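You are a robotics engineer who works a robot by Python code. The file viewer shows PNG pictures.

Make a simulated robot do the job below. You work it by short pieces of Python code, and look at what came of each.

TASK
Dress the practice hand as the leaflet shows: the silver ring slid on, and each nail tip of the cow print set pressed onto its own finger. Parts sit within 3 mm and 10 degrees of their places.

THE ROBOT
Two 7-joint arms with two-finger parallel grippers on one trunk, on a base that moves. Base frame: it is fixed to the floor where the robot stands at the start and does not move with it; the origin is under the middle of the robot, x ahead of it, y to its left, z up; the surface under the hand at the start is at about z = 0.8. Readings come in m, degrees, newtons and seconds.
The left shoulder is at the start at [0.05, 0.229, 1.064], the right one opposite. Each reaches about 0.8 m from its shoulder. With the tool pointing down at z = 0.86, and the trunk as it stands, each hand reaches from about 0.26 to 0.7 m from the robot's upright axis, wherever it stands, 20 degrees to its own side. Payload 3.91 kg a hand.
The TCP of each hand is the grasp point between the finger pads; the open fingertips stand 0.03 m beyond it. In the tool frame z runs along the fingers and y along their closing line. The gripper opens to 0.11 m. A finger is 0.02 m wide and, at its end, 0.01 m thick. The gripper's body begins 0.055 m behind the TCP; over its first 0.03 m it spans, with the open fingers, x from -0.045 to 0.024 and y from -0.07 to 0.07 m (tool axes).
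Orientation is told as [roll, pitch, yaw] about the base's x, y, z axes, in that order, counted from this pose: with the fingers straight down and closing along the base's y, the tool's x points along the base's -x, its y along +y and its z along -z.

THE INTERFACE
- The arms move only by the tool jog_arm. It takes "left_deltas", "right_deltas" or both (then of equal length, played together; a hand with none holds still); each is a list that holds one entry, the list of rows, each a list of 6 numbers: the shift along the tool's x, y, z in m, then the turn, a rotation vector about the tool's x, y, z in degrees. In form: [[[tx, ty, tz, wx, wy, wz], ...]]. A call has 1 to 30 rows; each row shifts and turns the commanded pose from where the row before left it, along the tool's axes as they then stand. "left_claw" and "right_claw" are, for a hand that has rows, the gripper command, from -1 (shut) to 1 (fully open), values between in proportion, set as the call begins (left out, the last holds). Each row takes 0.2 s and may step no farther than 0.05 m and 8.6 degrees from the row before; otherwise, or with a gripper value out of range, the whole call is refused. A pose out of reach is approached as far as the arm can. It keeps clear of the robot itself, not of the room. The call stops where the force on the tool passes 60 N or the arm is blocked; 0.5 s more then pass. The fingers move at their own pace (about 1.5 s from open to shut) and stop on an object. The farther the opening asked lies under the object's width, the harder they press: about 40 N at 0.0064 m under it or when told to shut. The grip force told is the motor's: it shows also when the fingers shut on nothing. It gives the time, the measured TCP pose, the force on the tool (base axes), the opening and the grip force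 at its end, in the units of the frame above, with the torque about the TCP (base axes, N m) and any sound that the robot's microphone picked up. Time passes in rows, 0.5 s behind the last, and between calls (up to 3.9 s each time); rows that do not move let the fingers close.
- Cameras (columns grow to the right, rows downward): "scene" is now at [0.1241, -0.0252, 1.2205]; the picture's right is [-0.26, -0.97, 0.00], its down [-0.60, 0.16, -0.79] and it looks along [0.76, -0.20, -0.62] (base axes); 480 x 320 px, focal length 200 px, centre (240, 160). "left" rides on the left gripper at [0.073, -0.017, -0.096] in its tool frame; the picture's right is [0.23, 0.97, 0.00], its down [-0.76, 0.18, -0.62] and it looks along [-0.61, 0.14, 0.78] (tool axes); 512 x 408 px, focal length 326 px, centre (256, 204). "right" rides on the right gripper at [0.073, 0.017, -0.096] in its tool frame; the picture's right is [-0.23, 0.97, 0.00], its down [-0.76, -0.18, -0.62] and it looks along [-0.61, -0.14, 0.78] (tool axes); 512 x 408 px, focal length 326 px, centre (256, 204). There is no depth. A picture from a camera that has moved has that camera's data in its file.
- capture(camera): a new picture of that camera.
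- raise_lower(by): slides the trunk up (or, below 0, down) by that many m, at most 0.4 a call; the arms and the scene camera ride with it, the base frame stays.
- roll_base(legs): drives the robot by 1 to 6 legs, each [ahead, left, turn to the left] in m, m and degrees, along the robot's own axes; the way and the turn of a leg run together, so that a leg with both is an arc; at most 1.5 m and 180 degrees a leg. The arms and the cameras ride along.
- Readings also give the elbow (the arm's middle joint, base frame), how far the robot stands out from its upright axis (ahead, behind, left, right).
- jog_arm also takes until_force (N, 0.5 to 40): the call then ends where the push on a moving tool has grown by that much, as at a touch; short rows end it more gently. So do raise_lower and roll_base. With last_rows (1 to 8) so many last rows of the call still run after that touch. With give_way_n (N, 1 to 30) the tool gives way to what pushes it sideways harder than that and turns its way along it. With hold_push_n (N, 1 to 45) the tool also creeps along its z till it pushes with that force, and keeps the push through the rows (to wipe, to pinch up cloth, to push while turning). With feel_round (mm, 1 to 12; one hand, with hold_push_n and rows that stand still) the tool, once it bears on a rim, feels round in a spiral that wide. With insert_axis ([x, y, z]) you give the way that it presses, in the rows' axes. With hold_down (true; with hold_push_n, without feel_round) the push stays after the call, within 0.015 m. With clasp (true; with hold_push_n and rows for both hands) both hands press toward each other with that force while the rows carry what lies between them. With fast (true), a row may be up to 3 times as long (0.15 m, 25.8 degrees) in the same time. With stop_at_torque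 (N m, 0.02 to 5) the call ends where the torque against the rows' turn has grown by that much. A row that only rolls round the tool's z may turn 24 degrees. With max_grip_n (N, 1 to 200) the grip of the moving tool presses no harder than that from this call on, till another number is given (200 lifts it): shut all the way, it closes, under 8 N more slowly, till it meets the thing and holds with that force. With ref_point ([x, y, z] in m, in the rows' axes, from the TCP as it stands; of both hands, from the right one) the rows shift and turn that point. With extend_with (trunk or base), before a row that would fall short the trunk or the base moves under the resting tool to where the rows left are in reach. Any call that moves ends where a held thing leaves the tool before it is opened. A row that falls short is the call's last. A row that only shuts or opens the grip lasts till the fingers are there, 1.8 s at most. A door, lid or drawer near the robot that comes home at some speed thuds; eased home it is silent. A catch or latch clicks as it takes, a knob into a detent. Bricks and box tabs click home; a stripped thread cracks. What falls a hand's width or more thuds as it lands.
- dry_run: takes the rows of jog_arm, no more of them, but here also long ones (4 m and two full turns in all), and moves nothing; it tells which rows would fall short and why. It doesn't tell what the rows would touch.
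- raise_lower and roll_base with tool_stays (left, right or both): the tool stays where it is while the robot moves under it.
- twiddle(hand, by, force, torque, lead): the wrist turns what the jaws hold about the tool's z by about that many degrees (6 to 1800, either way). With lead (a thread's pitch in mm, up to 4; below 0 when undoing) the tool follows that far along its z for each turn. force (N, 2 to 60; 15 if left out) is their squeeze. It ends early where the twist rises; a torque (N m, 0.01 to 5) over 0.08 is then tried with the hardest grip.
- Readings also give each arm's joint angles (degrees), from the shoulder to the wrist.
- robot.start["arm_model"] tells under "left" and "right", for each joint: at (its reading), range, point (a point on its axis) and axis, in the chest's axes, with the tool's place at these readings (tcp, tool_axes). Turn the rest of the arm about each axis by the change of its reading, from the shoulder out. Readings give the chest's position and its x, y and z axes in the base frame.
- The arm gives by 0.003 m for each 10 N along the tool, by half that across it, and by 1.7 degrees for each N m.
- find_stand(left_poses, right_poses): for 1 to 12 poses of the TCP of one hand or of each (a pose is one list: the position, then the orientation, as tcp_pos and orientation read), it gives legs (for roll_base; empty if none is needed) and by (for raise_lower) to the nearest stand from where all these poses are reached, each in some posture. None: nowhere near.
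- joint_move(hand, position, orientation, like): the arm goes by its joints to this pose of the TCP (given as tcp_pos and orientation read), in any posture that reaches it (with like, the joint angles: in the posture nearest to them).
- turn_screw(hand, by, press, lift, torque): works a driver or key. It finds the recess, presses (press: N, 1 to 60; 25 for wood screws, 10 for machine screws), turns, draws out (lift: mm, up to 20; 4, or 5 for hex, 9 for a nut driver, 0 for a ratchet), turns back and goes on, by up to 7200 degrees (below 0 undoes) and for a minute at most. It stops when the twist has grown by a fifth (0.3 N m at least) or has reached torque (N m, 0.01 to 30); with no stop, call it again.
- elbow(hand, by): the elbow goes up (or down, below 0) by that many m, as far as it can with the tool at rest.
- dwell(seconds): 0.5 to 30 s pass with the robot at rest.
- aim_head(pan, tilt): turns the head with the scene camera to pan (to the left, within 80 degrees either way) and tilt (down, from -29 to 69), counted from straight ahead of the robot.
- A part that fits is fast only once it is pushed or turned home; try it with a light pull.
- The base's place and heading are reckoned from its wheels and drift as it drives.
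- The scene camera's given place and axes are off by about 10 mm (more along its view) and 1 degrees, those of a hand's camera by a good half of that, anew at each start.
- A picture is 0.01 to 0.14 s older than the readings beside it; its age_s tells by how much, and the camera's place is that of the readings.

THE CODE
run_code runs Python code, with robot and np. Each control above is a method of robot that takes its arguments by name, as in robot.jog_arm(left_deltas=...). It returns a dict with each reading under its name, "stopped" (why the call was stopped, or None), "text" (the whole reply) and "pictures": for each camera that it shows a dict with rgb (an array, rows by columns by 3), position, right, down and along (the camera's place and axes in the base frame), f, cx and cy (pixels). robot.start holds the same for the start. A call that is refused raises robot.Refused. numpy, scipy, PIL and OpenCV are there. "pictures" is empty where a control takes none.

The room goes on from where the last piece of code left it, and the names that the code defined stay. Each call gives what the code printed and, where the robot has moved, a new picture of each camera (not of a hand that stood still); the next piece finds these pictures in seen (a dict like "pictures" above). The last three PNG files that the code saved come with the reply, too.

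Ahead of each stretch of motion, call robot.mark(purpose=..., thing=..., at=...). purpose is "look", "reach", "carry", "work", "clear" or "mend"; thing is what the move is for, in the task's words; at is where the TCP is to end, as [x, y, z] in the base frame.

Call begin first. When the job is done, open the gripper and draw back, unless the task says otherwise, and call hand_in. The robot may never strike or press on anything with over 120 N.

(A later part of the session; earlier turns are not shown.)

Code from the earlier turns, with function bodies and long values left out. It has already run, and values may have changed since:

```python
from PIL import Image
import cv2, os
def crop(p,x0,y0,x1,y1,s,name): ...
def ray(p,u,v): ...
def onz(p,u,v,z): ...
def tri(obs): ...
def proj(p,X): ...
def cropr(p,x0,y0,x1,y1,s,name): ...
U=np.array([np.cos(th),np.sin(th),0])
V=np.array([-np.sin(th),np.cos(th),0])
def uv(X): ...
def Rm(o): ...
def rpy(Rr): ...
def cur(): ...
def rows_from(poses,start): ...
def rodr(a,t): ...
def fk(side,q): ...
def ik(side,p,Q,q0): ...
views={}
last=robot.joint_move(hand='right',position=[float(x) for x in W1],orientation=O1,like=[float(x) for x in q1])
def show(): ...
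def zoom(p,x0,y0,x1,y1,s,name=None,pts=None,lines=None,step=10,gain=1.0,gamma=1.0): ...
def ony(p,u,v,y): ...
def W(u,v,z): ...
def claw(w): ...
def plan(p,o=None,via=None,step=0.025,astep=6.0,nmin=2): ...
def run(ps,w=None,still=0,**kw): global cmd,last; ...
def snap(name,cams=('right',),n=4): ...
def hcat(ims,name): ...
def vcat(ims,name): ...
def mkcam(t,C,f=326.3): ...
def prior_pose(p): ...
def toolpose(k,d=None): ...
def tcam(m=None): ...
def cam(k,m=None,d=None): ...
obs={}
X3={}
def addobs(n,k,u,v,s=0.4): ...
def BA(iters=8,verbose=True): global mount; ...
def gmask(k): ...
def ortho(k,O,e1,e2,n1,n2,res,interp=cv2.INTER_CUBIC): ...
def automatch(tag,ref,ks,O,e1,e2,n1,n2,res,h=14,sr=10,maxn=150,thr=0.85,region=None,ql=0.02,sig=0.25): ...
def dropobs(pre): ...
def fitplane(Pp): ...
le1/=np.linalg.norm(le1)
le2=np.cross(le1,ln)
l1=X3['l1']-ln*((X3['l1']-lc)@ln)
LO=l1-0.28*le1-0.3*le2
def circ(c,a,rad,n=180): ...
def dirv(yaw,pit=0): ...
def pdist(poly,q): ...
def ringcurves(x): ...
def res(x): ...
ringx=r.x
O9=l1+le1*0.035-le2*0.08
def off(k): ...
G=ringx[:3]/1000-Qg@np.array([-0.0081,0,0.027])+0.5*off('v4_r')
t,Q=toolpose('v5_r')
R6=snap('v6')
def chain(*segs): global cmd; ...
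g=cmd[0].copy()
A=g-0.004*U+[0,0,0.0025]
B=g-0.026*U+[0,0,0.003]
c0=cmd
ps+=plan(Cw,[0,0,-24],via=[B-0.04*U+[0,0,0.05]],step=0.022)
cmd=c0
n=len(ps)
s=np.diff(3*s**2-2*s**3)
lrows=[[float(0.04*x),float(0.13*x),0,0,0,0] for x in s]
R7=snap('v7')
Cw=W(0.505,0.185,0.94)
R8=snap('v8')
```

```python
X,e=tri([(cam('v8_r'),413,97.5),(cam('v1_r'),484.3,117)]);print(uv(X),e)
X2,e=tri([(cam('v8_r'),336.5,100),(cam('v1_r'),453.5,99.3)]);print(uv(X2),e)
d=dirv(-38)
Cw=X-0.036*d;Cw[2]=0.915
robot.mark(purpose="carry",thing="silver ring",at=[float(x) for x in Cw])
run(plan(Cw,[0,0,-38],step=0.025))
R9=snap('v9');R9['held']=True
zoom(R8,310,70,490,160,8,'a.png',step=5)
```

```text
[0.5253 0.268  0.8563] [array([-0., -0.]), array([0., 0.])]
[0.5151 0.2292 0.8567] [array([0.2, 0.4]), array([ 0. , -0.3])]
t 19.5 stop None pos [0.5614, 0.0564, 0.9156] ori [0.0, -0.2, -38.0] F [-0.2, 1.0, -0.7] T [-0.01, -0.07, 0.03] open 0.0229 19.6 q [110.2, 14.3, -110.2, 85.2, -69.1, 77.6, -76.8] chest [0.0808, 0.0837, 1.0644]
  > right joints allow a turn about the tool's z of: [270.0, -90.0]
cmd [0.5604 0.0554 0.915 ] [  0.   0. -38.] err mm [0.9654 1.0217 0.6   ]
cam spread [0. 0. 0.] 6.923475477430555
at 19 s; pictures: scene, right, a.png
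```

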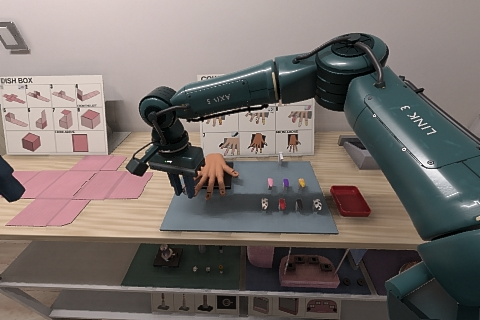

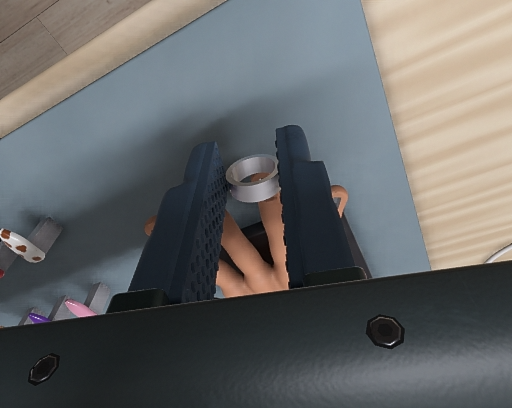

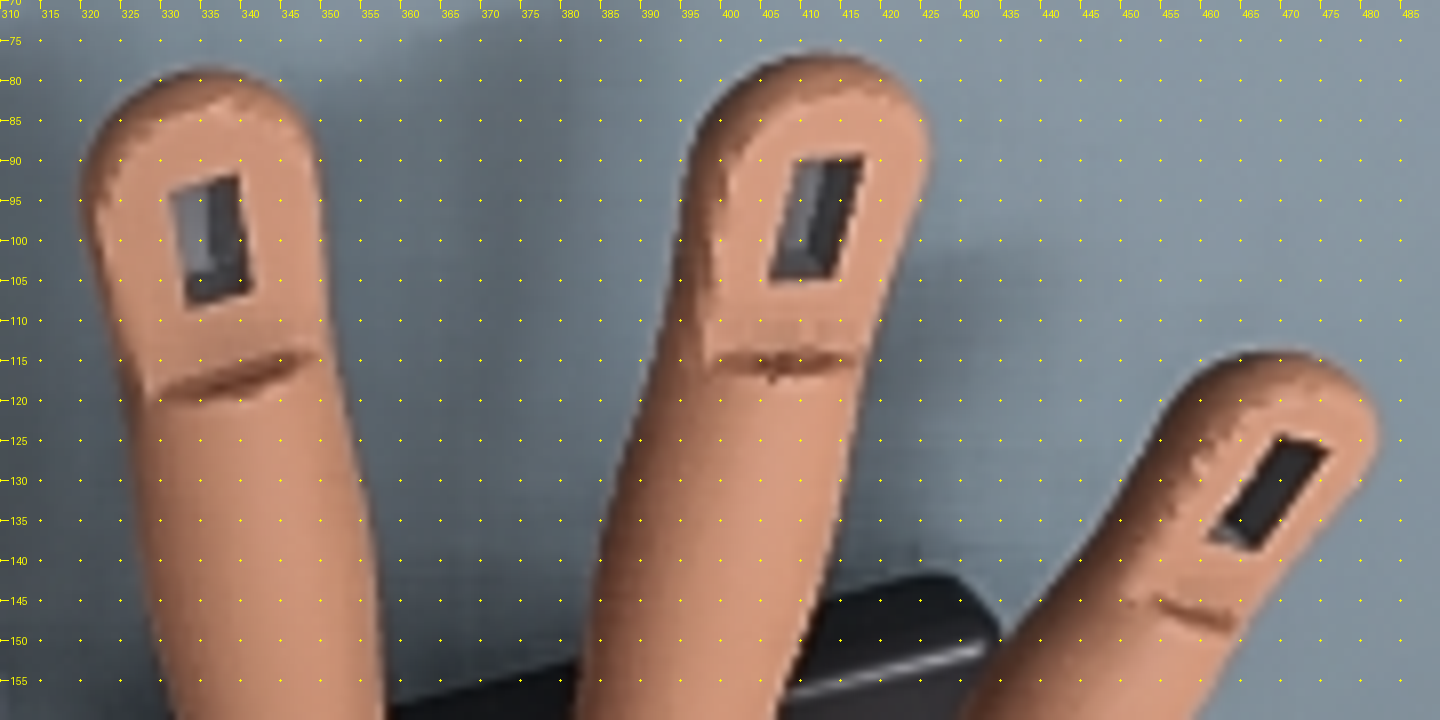

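```python
Z=np.array([0,0,1.])
ks=['v0_r','v1_r','v2_r','v3_r','v4_r','v5_r','v7_r','v8_r','v9_r']
automatch('lf','v2_r',['v5_r','v7_r'],LO,le1,le2,900,640,0.0005,sr=10)
automatch('lf','v7_r',['v1_r','v2_r','v3_r'],LO,le1,le2,900,640,0.0005,sr=10)
# sockets (corner means)
sock8={'middle':[(331,93.9),(339.8,91.6),(341.8,106.3),(333.4,108.6)],'ring':[(409,89.9),(418.2,89.2),(414.2,104.7),(405.9,105.4)],'pinky':[(469.7,124),(476.5,126.2),(467.2,139.2),(460.6,137.4)]}
for n,q in sock8.items(): addobs('s_'+n,'v8_r',*np.mean(q,0),.25)
sock7={'thumb':[(320.6,131.7),(316.5,137.2),(327,143),(331.2,137.2)]}
addobs('s_thumb','v7_r',*np.mean(sock7['thumb'],0),.25)
addobs('s_middle','v1_r',453.5,99.3,.3);addobs('s_ring','v1_r',484.4,117.1,.3);addobs('s_thumb','v1_r',350.1,169.1,.3)
hcat([zoom(R8,245,218,290,260,12,step=5),zoom(R9,215,150,300,300,6,step=5)],'a.png')
zoom(R7,345,0,512,120,8,'b.png',step=5)
ims=[ortho(k,W(0.62,0.11,0.843),-V,-U,380,300,0.0005)[0] for k in ['v0_r','v1_r','v7_r','v8_r','v9_r']]
vcat([hcat([Image.fromarray(i) for i in ims[:3]],None),hcat([Image.fromarray(i) for i in ims[3:]],None)],'c.png')
BA()
for n in X3:
    if n.startswith('s_'): print(n,uv(X3[n]))
```

```text
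lf v2_r v5_r 0; lf v2_r v7_r 2; 
lf v7_r v1_r 2; lf v7_r v2_r 2; lf v7_r v3_r 0; 
mount [-7.7144  0.522   9.0525  0.3241  0.206  -0.4895  9.5703  0.6741 -0.0002]
v0_r 20 med 0.05 [-0.83 -0.7   0.14 -0.    0.02 -0.05]
v1_r 71 med 0.04 [-0.19 -0.1  -0.32  0.02  0.05 -0.02]
v2_r 78 med 0.03 [ 0.15  0.01  0.02 -0.02 -0.01  0.01]
v3_r 51 med 0.03 [-0.26 -0.12  0.1   0.02 -0.02 -0.  ]
v4_r 11 med 0.06 [ 0.13  0.17 -0.14 -0.02  0.01  0.01]
v7_r 5 med 0.01 [-0.03  0.08  0.1  -0.01 -0.02  0.02]
v8_r 2 med 0.01 [ 0.24 -0.    0.13  0.   -0.01 -0.01]
s_middle [0.5152 0.2292 0.8566]
s_ring [0.525  0.2673 0.8571]
s_thumb [0.6056 0.1638 0.8569]
at 19 s; pictures: a.png, b.png, c.png
```

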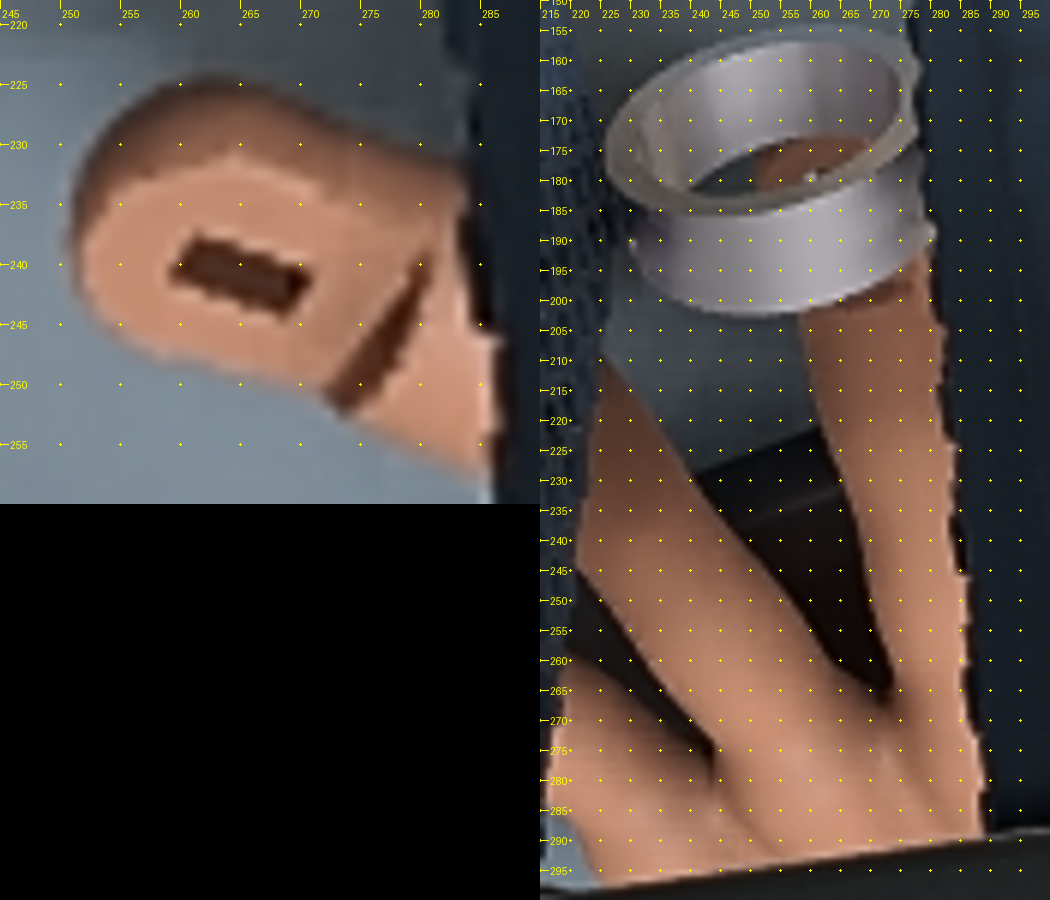

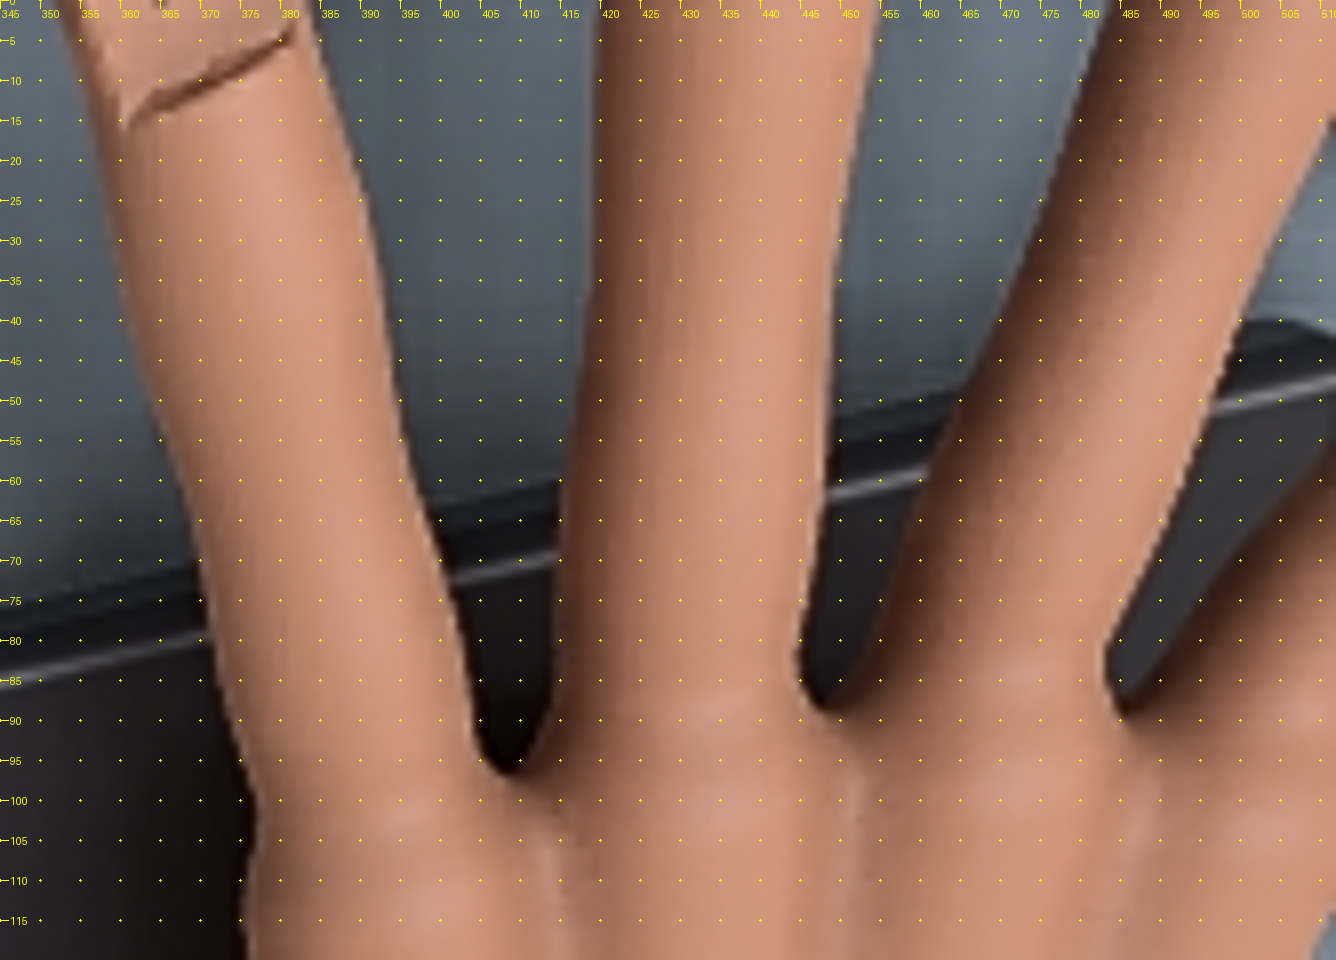

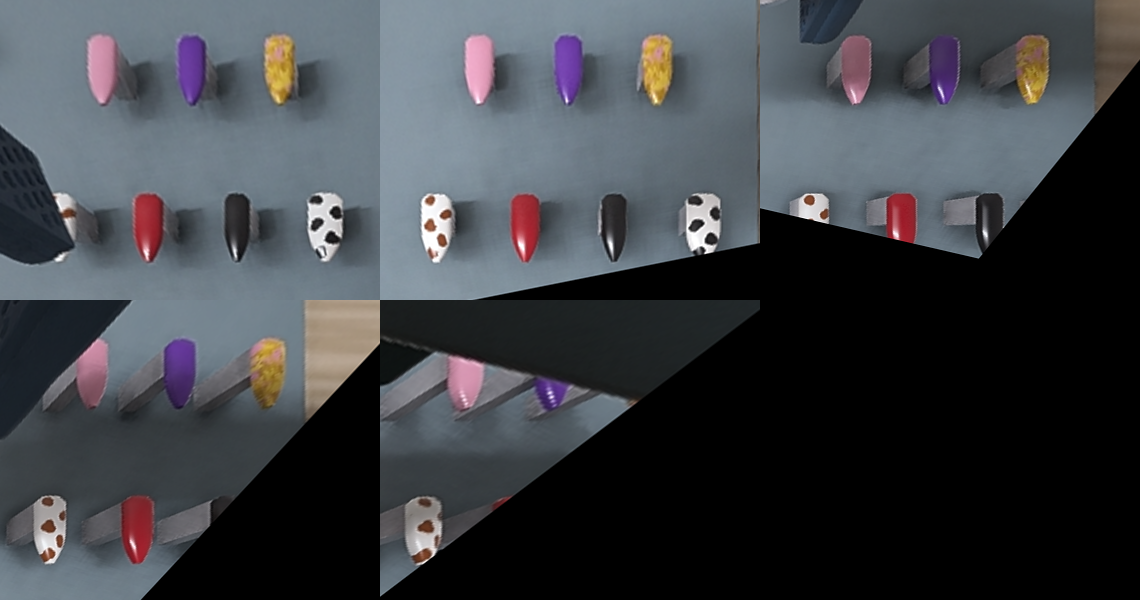

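```python
from scipy.ndimage import map_coordinates, gaussian_filter1d
addobs('s_thumb','v8_r',265.1,240.8,.25)
NO=W(0.62,0.11,0.8455)
automatch('nl','v1_r',['v0_r','v7_r','v8_r','v9_r'],NO,-V,-U,760,600,0.00025,h=14,sr=10,ql=0.1,thr=0.93,sig=0.6)
BA()
for n in X3:
    if n.startswith('s_'): print(n,uv(X3[n]),[np.round(proj(cam(k),X3[n])-o[:2],1) for k,o in obs[n].items()])
print(np.round(sorted([X3[n][2] for n in X3 if n.startswith('nl')]),4))
def edges(k,C,lat,rr):
    c=cam(k);img=c['rgb'].astype(float);f=img[...,0]-img[...,2];m=gmask(k);out=[]
    vdir=C-c['position'];a=np.cross(lat,Z);e=np.cross(vdir,a);e/=np.linalg.norm(e);e*=np.sign(e@lat)
    for sgn in (-1,1):
        ts=np.linspace(rr-0.003,rr+0.003,121);Pw=C+sgn*ts[:,None]*e;q=proj(c,Pw)
        if q.min()<1 or q[:,0].max()>511 or not m[int(q[60,1]),int(q[60,0])]: out.append(None);continue
        g=gaussian_filter1d(map_coordinates(f,[q[:,1]-.5,q[:,0]-.5],order=3),6,order=1);i=g.argmin();out.append((Pw[i],c['position']))
    return out
for nm,yaw,rr in [('ring',-38,0.0075),('middle',-23.5,0.008)]:
  d=dirv(yaw);lat=np.cross(Z,d);print(nm)
  for s in (0,0.006,0.014,0.02,0.026,0.032,0.038,0.044,0.05,0.056):
    C=X3['s_'+nm]+d*s;C[2]=0.853;row=[]
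    for k in ('v1_r','v7_r','v8_r'):
        E=edges(k,C,lat,rr)
        if None in E: row.append('      --        ');continue
        mid=(E[0][0]+E[1][0])/2;wd=np.linalg.norm(E[0][0]-E[1][0]);vd=mid-E[0][1];M=mid+vd*(0.853-mid[2])/vd[2]
        row.append('w%.1f lat%5.2f k%.2f'%(wd*1000,(M-C)@lat*1000,vd@lat/-vd[2]))
    print(s,row)
```

```text
nl v1_r v0_r 13; nl v1_r v7_r 0; nl v1_r v8_r 0; nl v1_r v9_r 0; 
mount [-7.6092  0.5393  9.1032  0.3302  0.1565 -0.4868  9.575   0.6771 -0.0026]
v0_r 33 med 0.05 [-1.43 -0.32  0.27 -0.01  0.   -0.09]
v1_r 84 med 0.04 [-0.17 -0.16 -0.41  0.01  0.07 -0.02]
v2_r 78 med 0.03 [ 0.14  0.   -0.04 -0.01 -0.    0.01]
v3_r 51 med 0.03 [-0.28 -0.12  0.09  0.02 -0.03 -0.  ]
v4_r 11 med 0.06 [ 0.14  0.16 -0.12 -0.02  0.01  0.01]
v7_r 5 med 0.01 [-0.04  0.13  0.07 -0.01 -0.02  0.01]
v8_r 3 med 0.01 [ 0.27 -0.01  0.21 -0.   -0.02  0.  ]
s_middle [0.5154 0.2292 0.8565] [array([-0., -0.]), array([0., 0.])]
s_ring [0.5252 0.2674 0.8569] [array([0., 0.]), array([-0., -0.])]
s_thumb [0.6059 0.1639 0.8565] [array([ 0., -0.]), array([-0.,  0.]), array([0., 0.])]
[0.8401 0.8408 0.841  0.8415 0.842  0.8421 0.8421 0.8424 0.8427 0.8428
 0.8429 0.8432 0.8437]
ring
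0 ['      --        ', '      --        ', 'w14.4 lat 0.38 k0.45']
0.006 ['      --        ', '      --        ', 'w13.7 lat 0.47 k0.45']
0.014 ['      --        ', '      --        ', 'w13.8 lat 0.49 k0.45']
0.02 ['      --        ', '      --        ', 'w14.6 lat 0.58 k0.45']
0.026 ['      --        ', '      --        ', 'w15.3 lat 0.58 k0.45']
0.032 ['      --        ', '      --        ', 'w14.9 lat 0.69 k0.45']
0.038 ['      --        ', '      --        ', 'w14.4 lat 0.52 k0.45']
0.044 ['      --        ', 'w14.3 lat 0.68 k0.64', 'w14.3 lat 0.71 k0.45']
0.05 ['      --        ', 'w15.3 lat 0.65 k0.64', 'w15.4 lat 0.63 k0.45']
0.056 ['      --        ', 'w15.7 lat 0.83 k0.64', 'w16.0 lat 0.66 k0.45']
middle
0 ['w15.2 lat 0.21 k0.66', '      --        ', 'w15.4 lat 0.13 k0.12']
0.006 ['      --        ', '      --        ', 'w14.7 lat 0.08 k0.12']
0.014 ['      --        ', '      --        ', 'w14.7 lat 0.05 k0.12']
0.02 ['      --        ', '      --        ', 'w15.5 lat 0.00 k0.12']
0.026 ['      --        ', '      --        ', '      --        ']
0.032 ['      --        ', 'w16.1 lat-0.05 k0.43', '      --        ']
0.038 ['      --        ', 'w15.3 lat-0.05 k0.43', '      --        ']
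0.044 ['      --        ', 'w14.9 lat-0.11 k0.43', '      --        ']
0.05 ['      --        ', 'w15.8 lat-0.08 k0.43', '      --        ']
0.056 ['      --        ', 'w16.6 lat-0.08 k0.43', '      --        ']
at 19 s; pictures: none, as the robot has not moved
```

```python
c=tcam()
def onx(p,u,v,x):
    o,d=ray(p,u,v); return o+d*(x-o[0])/d[0]
for q in [(276.2,128.5),(285,126.3),(292,124.7),(298,125.5),(302,129),(305,136),(308,147),(311,160.5),(323,161)]: print(q,np.round(onx(c,*q,0.00957)*1000,1))
ZB=0.8566
SK={}
for n,k,qs in [(n,'v8_r',q) for n,q in sock8.items()]+[('thumb','v7_r',sock7['thumb'])]:
    Pp=np.array([onz(cam(k),*q,ZB) for q in qs]);a=(Pp[2]+Pp[3]-Pp[0]-Pp[1])/2;b=(Pp[1]+Pp[2]-Pp[0]-Pp[3])/2;SK[n]=Pp.mean(0)
    print(n,uv(SK[n]),np.linalg.norm(a),np.linalg.norm(b),np.degrees(np.arctan2(a[1],a[0])))
for nm,yaw,rr in [('pinky',-54,0.0065),('ring',-37.7,0.0075)]:
  d=dirv(yaw);lat=np.cross(Z,d);print(nm)
  for s in np.arange(0,0.056,0.003):
    C=SK[nm]+d*s;C[2]=0.8536;row=[]
    for k in ('v7_r','v8_r'):
        E=edges(k,C,lat,rr)
        if None in E: row.append('      --        ');continue
        mid=(E[0][0]+E[1][0])/2;wd=np.linalg.norm(E[0][0]-E[1][0]);vd=mid-E[0][1];M=mid+vd*(C[2]-mid[2])/vd[2]
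        row.append('w%.1f lat%5.2f k%.2f'%(wd*1000,(M-C)@lat*1000,vd@lat/-vd[2]))
    print(round(s,3),row)
a=ortho('v8_r',W(0.62,0.32,0.8545),-V,-U,720,780,0.001/6)[0]
b=ortho('v4_r',O9+le1*0.003+le2*0.038,le1,le2,760,820,0.00005)[0]
hcat([zoom(a,0,0,720,780,1,step=60),zoom(b,0,0,760,820,1,step=40,gain=1.3)],'a.png')
b=ortho('v3_r',l1-le1*0.25-le2*0.09,le1,le2,1500,600,0.00015)[0];b2=ortho('v4_r',l1-le1*0.25-le2*0.09,le1,le2,1500,600,0.00015)[0]
vcat([zoom(b,0,0,1500,600,1,step=50),zoom(b2,0,0,1500,600,1,step=50)],'b.png');
```

```text
(276.2, 128.5) [ 9.6 12.4 30.4]
(285, 126.3) [ 9.6 15.8 30.7]
(292, 124.7) [ 9.6 18.6 30.9]
(298, 125.5) [ 9.6 20.8 29.2]
(302, 129) [ 9.6 21.9 25.6]
(305, 136) [ 9.6 22.4 19.7]
(308, 147) [ 9.6 22.5 11.6]
(311, 160.5) [ 9.6 22.4  2.8]
(323, 161) [ 9.6 25.9  1.2]
middle [0.5154 0.2292 0.8566] 0.008327428836643353 0.0045552724817141685 -23.991717251225555
ring [0.5254 0.2675 0.8566] 0.008332888663755011 0.004514344218863436 -36.6041340453674
pinky [0.5552 0.2979 0.8566] 0.008340646872499732 0.004439245313950433 -53.8928811037854
thumb [0.6059 0.1639 0.8566] 0.008488552280689928 0.004634123525138061 24.596417052583828
pinky
0.0 ['      --        ', 'w12.8 lat-0.32 k0.78']
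0.003 ['      --        ', 'w12.4 lat-0.35 k0.78']
0.006 ['      --        ', 'w12.0 lat-0.35 k0.78']
0.009 ['      --        ', 'w12.1 lat-0.38 k0.78']
0.012 ['      --        ', 'w12.8 lat-0.44 k0.78']
0.015 ['      --        ', 'w13.5 lat-0.41 k0.78']
0.018 ['      --        ', 'w13.8 lat-0.47 k0.78']
0.021 ['      --        ', 'w13.8 lat-0.47 k0.78']
0.024 ['      --        ', 'w13.8 lat-0.60 k0.77']
0.027 ['      --        ', 'w13.2 lat-0.60 k0.77']
0.03 ['      --        ', 'w12.7 lat-0.66 k0.77']
0.033 ['      --        ', 'w12.8 lat-0.70 k0.77']
0.036 ['      --        ', 'w13.3 lat-0.73 k0.77']
0.039 ['      --        ', 'w14.1 lat-0.85 k0.77']
0.042 ['      --        ', 'w14.5 lat-0.82 k0.77']
0.045 ['      --        ', 'w14.6 lat-0.63 k0.77']
0.048 ['      --        ', 'w14.4 lat-0.60 k0.77']
0.051 ['      --        ', 'w16.4 lat 0.83 k0.78']
0.054 ['      --        ', 'w17.3 lat 0.73 k0.78']
ring
0.0 ['      --        ', 'w14.2 lat-0.03 k0.45']
0.003 ['      --        ', 'w13.9 lat-0.03 k0.45']
0.006 ['      --        ', 'w13.6 lat 0.03 k0.45']
0.009 ['      --        ', 'w13.5 lat 0.03 k0.45']
0.012 ['      --        ', 'w13.5 lat 0.05 k0.45']
0.015 ['      --        ', 'w14.0 lat 0.05 k0.45']
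0.018 ['      --        ', 'w14.4 lat 0.05 k0.45']
0.021 ['      --        ', 'w15.0 lat 0.00 k0.45']
0.024 ['      --        ', 'w15.1 lat 0.08 k0.45']
0.027 ['      --        ', 'w15.3 lat 0.05 k0.45']
0.03 ['      --        ', 'w15.2 lat 0.05 k0.45']
0.033 ['      --        ', 'w14.8 lat 0.08 k0.45']
0.036 ['      --        ', 'w14.4 lat-0.08 k0.45']
0.039 ['      --        ', 'w14.2 lat-0.03 k0.45']
0.042 ['w14.0 lat-0.18 k0.64', 'w14.2 lat-0.08 k0.45']
0.045 ['w14.4 lat-0.09 k0.64', 'w14.3 lat 0.03 k0.45']
0.048 ['w14.7 lat-0.06 k0.64', 'w14.8 lat 0.08 k0.45']
0.051 ['w15.4 lat-0.18 k0.64', 'w15.5 lat-0.08 k0.45']
0.054 ['w15.8 lat-0.18 k0.64', 'w15.9 lat-0.08 k0.45']
at 19 s; pictures: a.png, b.png
```

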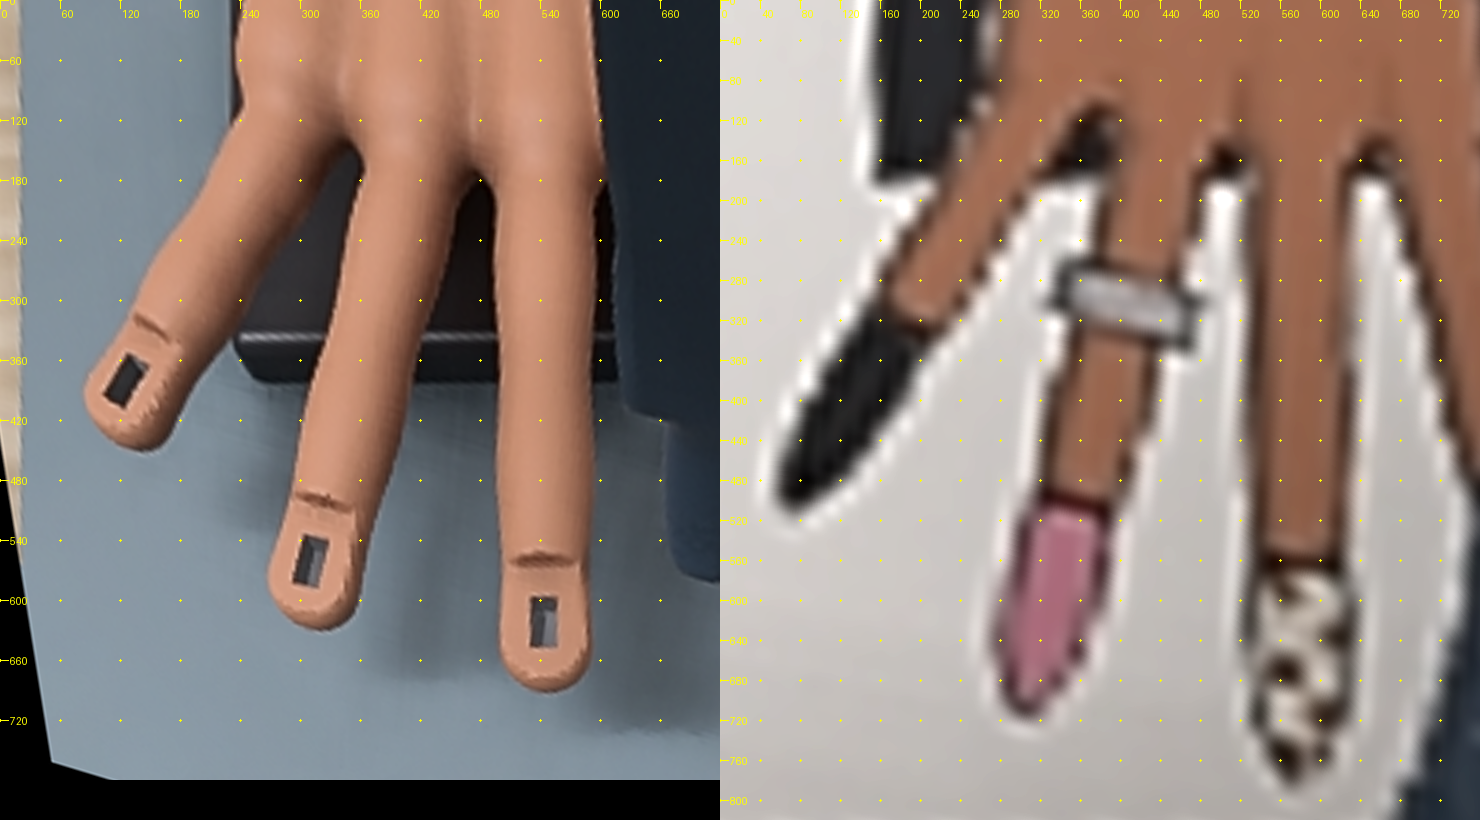

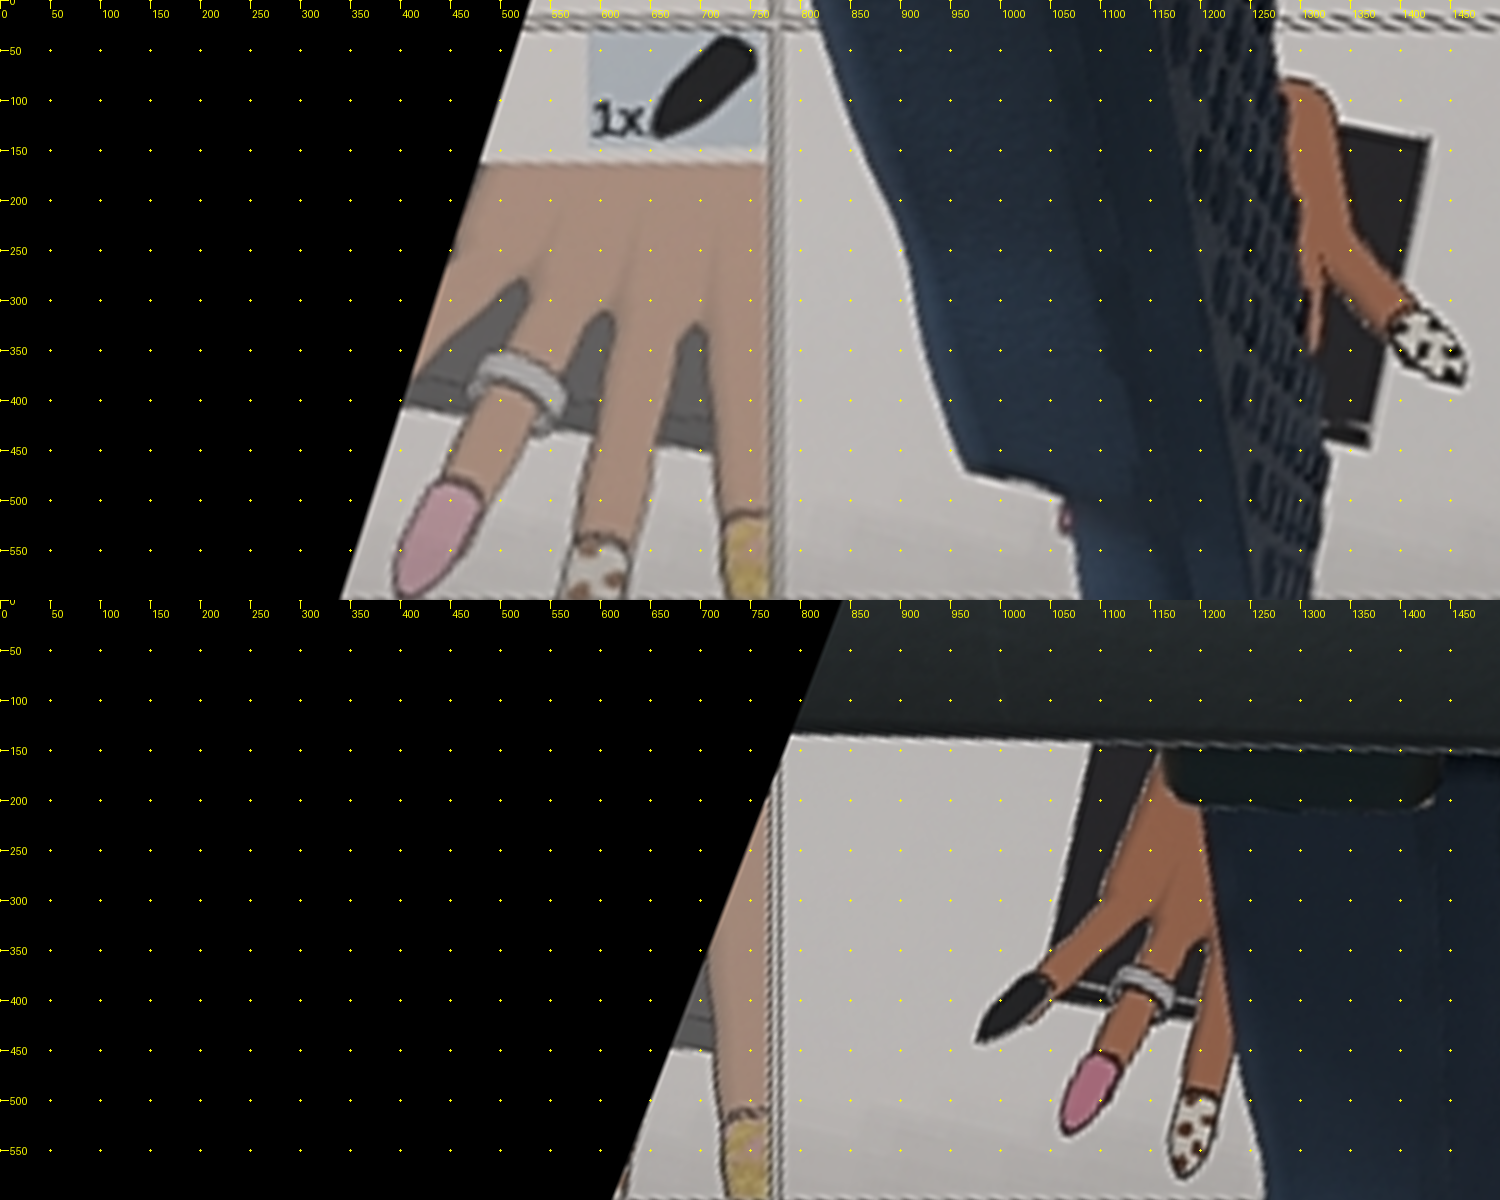

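```python
ringT=np.array([-0.0085,0,0.0274]);Qr=Rm([0,0,-37.7]);dR=dirv(-37.7);latR=np.cross(Z,dR)
def ringpose(s,l=0,h=0):
    C=SK['ring']+dR*s+latR*l;C[2]=0.8536+h;return C-Qr@ringT
Cw=ringpose(-0.018)
robot.mark(purpose="carry",thing="silver ring",at=[float(x) for x in Cw])
run(plan(Cw,Qr,via=[Cw-dR*0.006+[0,0,0.004]],step=0.012),still=1)
R10=snap('v10');R10['held']=True
def rect(c,yaw,a=0.0083,b=0.0045):
    d=dirv(yaw);l=np.cross(Z,d);return np.array([c+d*a/2*i+l*b/2*j for i,j in [(-1,-1),(-1,1),(1,1),(1,-1),(-1,-1)]])
zoom(R10,200,140,320,290,8,'a.png',step=5,lines=[proj(cam('v10_r'),rect(SK['ring'],-37.7))],gamma=.8);
```

```text
t 20.5 stop None pos [0.569, 0.0485, 0.8811] ori [0.3, -0.2, -38.0] F [-0.4, 0.4, 0.6] T [0.01, -0.01, 0.03] open 0.0229 19.7 q [106.6, 14.8, -112.0, 84.8, -72.0, 74.5, -77.6] chest [0.0809, 0.0837, 1.0645]
  > right joints allow a turn about the tool's z of: [270.0, -90.0]
cmd [0.5677 0.0489 0.881 ] [  0.    0.  -37.7] err mm [ 1.3299 -0.419   0.1   ]
cam spread [0. 0. 0.] 2.129970575469771
at 21 s; pictures: scene, right, a.png
```

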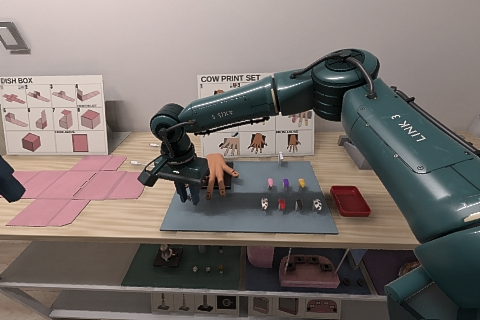

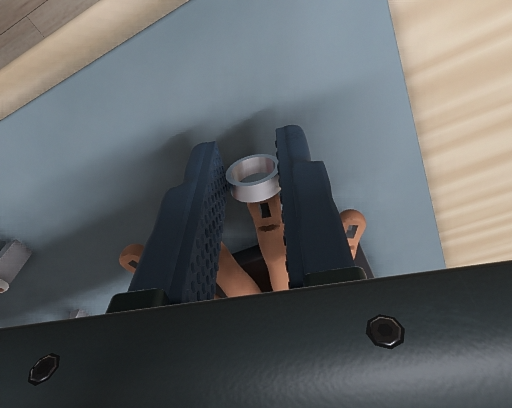

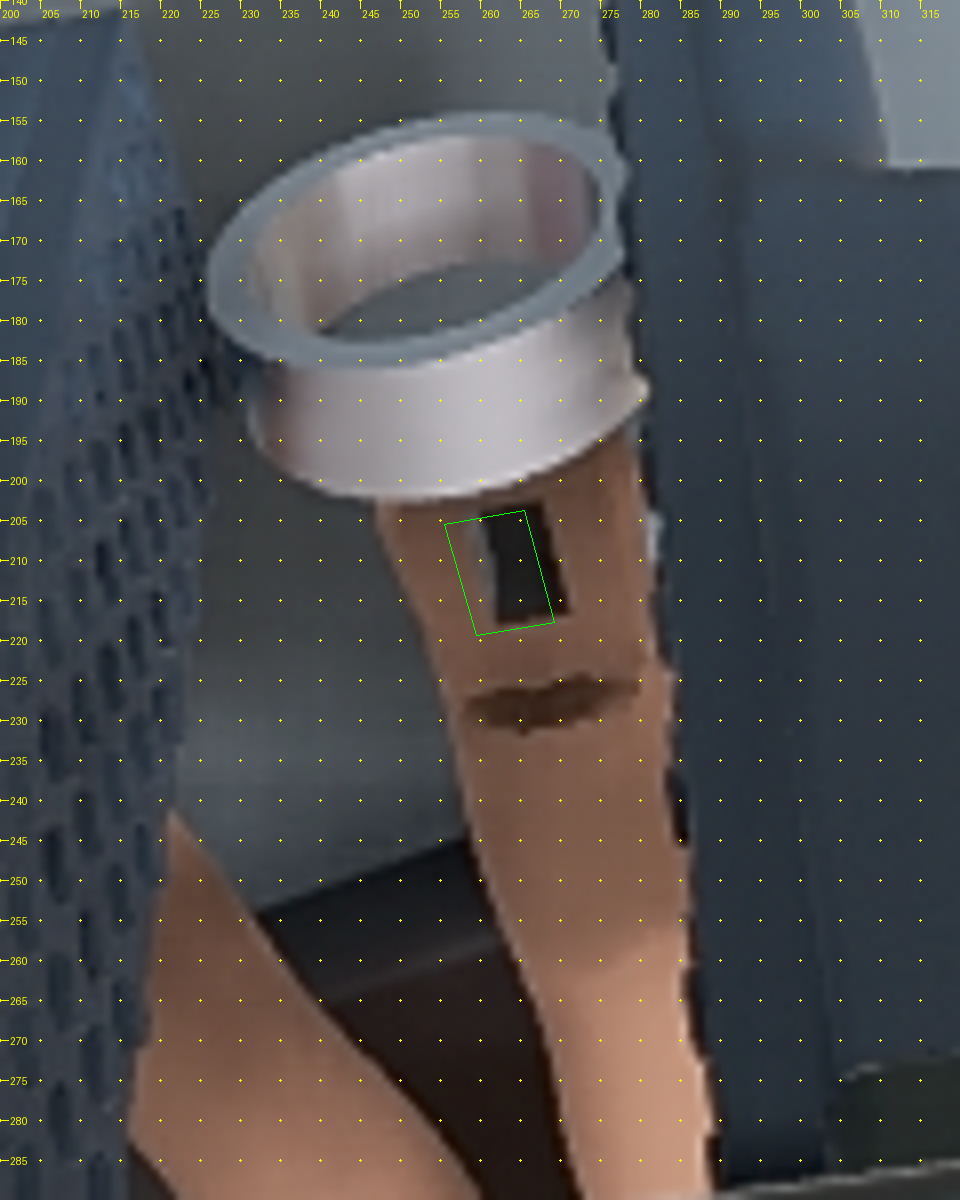

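```python
hcat([zoom(R10,112,236,152,280,12,step=5,gamma=.8),zoom(R10,333,203,373,247,12,step=5,gamma=.8,lines=[proj(cam('v10_r'),rect(SK['pinky'],-54.5))]),zoom(R9,322,178,356,222,12,step=5,gamma=.8,lines=[proj(cam('v9_r'),rect(SK['pinky'],-54.5))])],'a.png')
def hp(k,O,n1,n2,res):
    a,m=ortho(k,O,-V,-U,n1,n2,res);g=np.log(a.astype(np.float32).mean(2)+5);g=cv2.GaussianBlur(g,(0,0),1.5)-cv2.GaussianBlur(g,(0,0),8);return Image.fromarray(np.clip(128+g*5000,0,255).astype(np.uint8)).convert('RGB')
hcat([hp(k,W(0.62,0.40,0.808),460,440,0.0005) for k in ('v8_r','v9_r','v10_r')],'b.png');
```

```text
at 21 s; pictures: a.png, b.png
```

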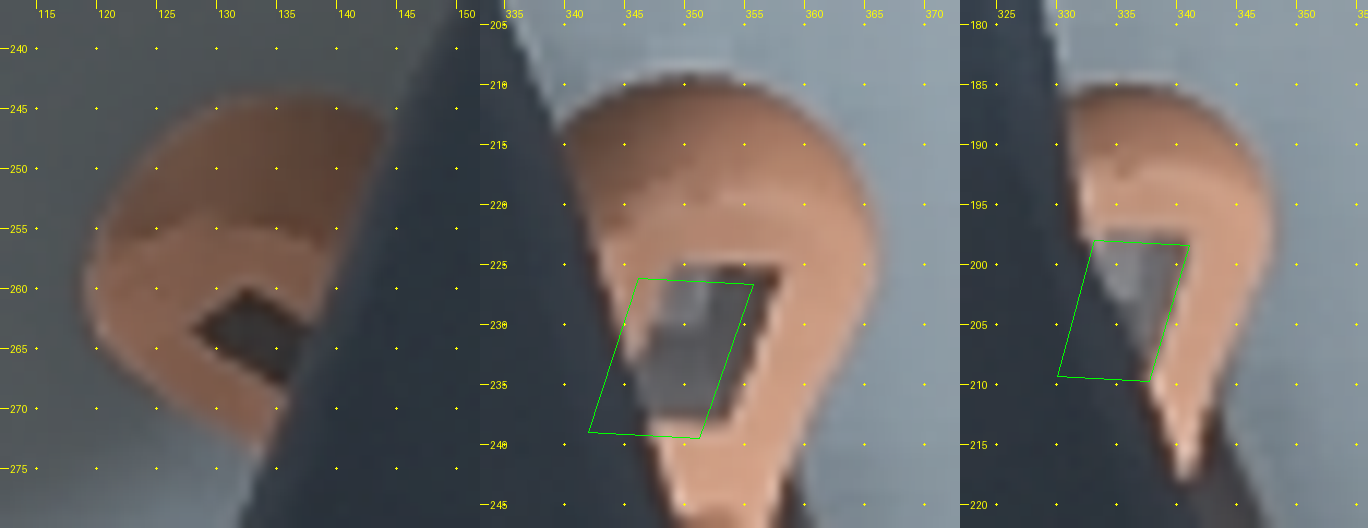

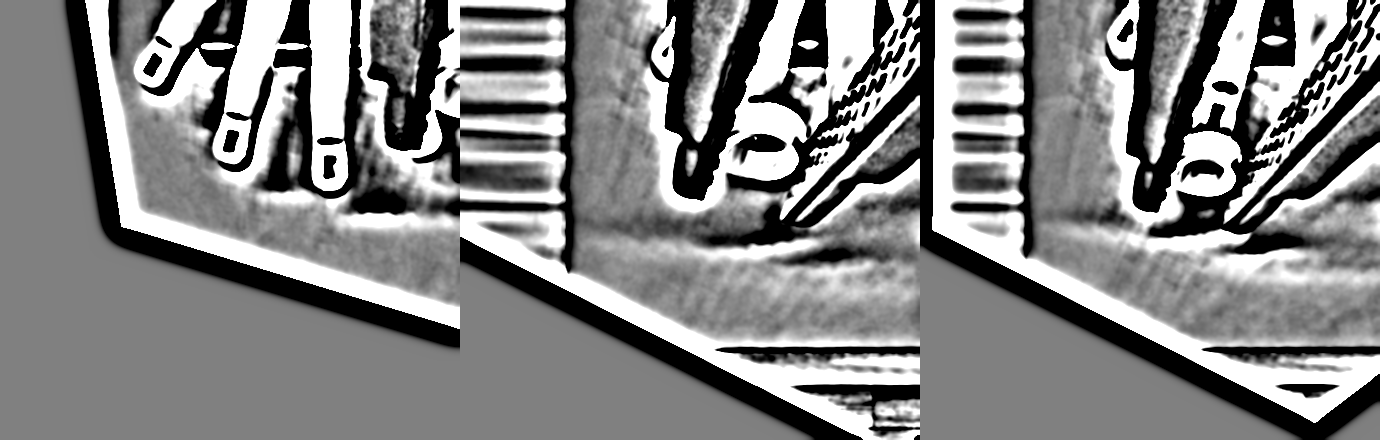

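```python
addobs('s_ring','v10_r',*(proj(cam('v10_r'),SK['ring'])+[2.1,-1.2]),.25)
addobs('s_pinky','v10_r',*(proj(cam('v10_r'),SK['pinky'])+[2.55,-1.45]),.25)
addobs('s_pinky','v9_r',*(proj(cam('v9_r'),SK['pinky'])+[0.2,-0.9]),.3)
for n in sock8: addobs('s_'+n,'v8_r',*proj(cam('v8_r'),SK[n]),.2)
addobs('s_thumb','v7_r',*proj(cam('v7_r'),SK['thumb']),.2)
BA()
for n in X3:
    if n.startswith('s_'): print(n,uv(X3[n]),[np.round(proj(cam(k),X3[n])-o[:2],1) for k,o in obs[n].items()])
t,Q=toolpose('v10_r');ax=X3['s_ring']-[0,0,0.003]
ringW=t+Q@ringT;e=ringW-ax;print('ring rel. axis s,l,h',e@dR*1000,e@latR*1000,e[2]*1000,rpy(Q))
for k in ['v2_r','v3_r','v4_r','v7_r','v8_r','v9_r','v10_r']: print(k,np.round(off(k)*1000,2),np.round(rpy(toolpose(k)[1])-rpy(views[k]['cmd'][1]),2))
```

```text
mount [-7.6014  0.5414  9.1056  0.3317  0.1536 -0.4879  9.5754  0.6766  0.0063]
v0_r 33 med 0.05 [-1.4  -0.38  0.26 -0.01  0.   -0.09]
v10_r 2 med 0.02 [-0.3  -0.47 -0.02 -0.01  0.01 -0.01]
v1_r 84 med 0.04 [-0.15 -0.21 -0.48  0.01  0.07 -0.02]
v2_r 78 med 0.03 [ 0.16 -0.03 -0.06 -0.02 -0.    0.01]
v3_r 51 med 0.03 [-0.27 -0.15  0.09  0.01 -0.03 -0.01]
v4_r 11 med 0.06 [ 0.13  0.12 -0.11 -0.02  0.01  0.01]
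v7_r 5 med 0.01 [-0.03  0.18  0.07 -0.   -0.01  0.01]
v8_r 4 med 0.01 [ 0.21  0.26  0.21  0.01 -0.02  0.01]
v9_r 1 med 0.06 [ 0.3   0.32  0.09  0.01 -0.01  0.01]
s_middle [0.5156 0.2295 0.8559] [array([0., 0.]), array([-0., -0.])]
s_ring [0.5254 0.2679 0.8561] [array([ 0., -0.]), array([-0., -0.]), array([-0.,  0.])]
s_thumb [0.6062 0.164  0.856 ] [array([ 0., -0.]), array([-0.1,  0. ]), array([0., 0.])]
s_pinky [0.5556 0.2986 0.8557] [array([ 0., -0.]), array([-0.,  0.]), array([0.1, 0. ])]
ring rel. axis s,l,h -17.090662759010783 -0.3908683668752883 0.6608918551214149 [  0.1823  -0.1751 -38.0073]
v2_r [-0.73 -0.05 -0.29] [ 0.12 -0.09  0.05]
v3_r [0.46 0.51 0.63] [ 0.01 -0.18  0.18]
v4_r [-0.86 -0.16  0.72] [-0.15 -0.02 -0.11]
v7_r [-0.18 -0.52  0.05] [ 0.19 -0.07 -0.21]
v8_r [-0.29 -0.78 -0.41] [-0.02 -0.14 -0.13]
v9_r [-0.96 -0.55 -0.42] [ 0.01 -0.26  0.01]
v10_r [-0.62  0.5  -0.15] [ 0.18 -0.18 -0.31]
at 21 s; pictures: none, as the robot has not moved
```

```python
g=cmd[0].copy();A=g+latR*0.0004+[0,0,-0.0003]+dR*0.003;B=A+dR*0.044+latR*0.0002
robot.mark(purpose="work",thing="silver ring",at=[float(x) for x in B])
ps=[(A+(B-A)*i/11,Qr) for i in range(12)]
run(ps,until_force=3,still=2)
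R11=snap('v11');R11['held']=True
SY={'thumb':24.6,'index':-9.5,'middle':-23.7,'ring':-37.7,'pinky':-54.5}
def socklines(k): return [proj(cam(k),rect(X3['s_'+n],SY[n])) for n in SY if 's_'+n in X3]
zoom(R11,40,60,380,230,4,'a.png',lines=socklines('v11_r'),gamma=.8);
```

```text
cmd reset to reading
t 23.1 stop stopped in row 11 (right hand): the force on the tool changed by as much as was asked; the commanded pose now lies on the row's line, as far along as the tool got pos [0.5953, 0.0275, 0.8809] ori [0.3, -0.2, -38.0] F [0.0, 0.0, 0.2] T [0.01, -0.02, -0.01] open 0.0229 19.3 q [105.3, 16.0, -111.9, 79.6, -72.0, 75.9, -83.4] chest [0.0809, 0.0837, 1.0645]
  > right joints allow a turn about the tool's z of: [270.0, -90.0]
  > stopped in row 11 (right hand): the force on the tool changed by as much as was asked; the commanded pose now lies on the row's line, as far along as the tool got
cmd [0.5953 0.0275 0.8809] [  0.    0.  -37.7] err mm [0. 0. 0.]
cam spread [0. 0. 0.] 4.121527777777778
at 23 s; pictures: scene, right, a.png
```

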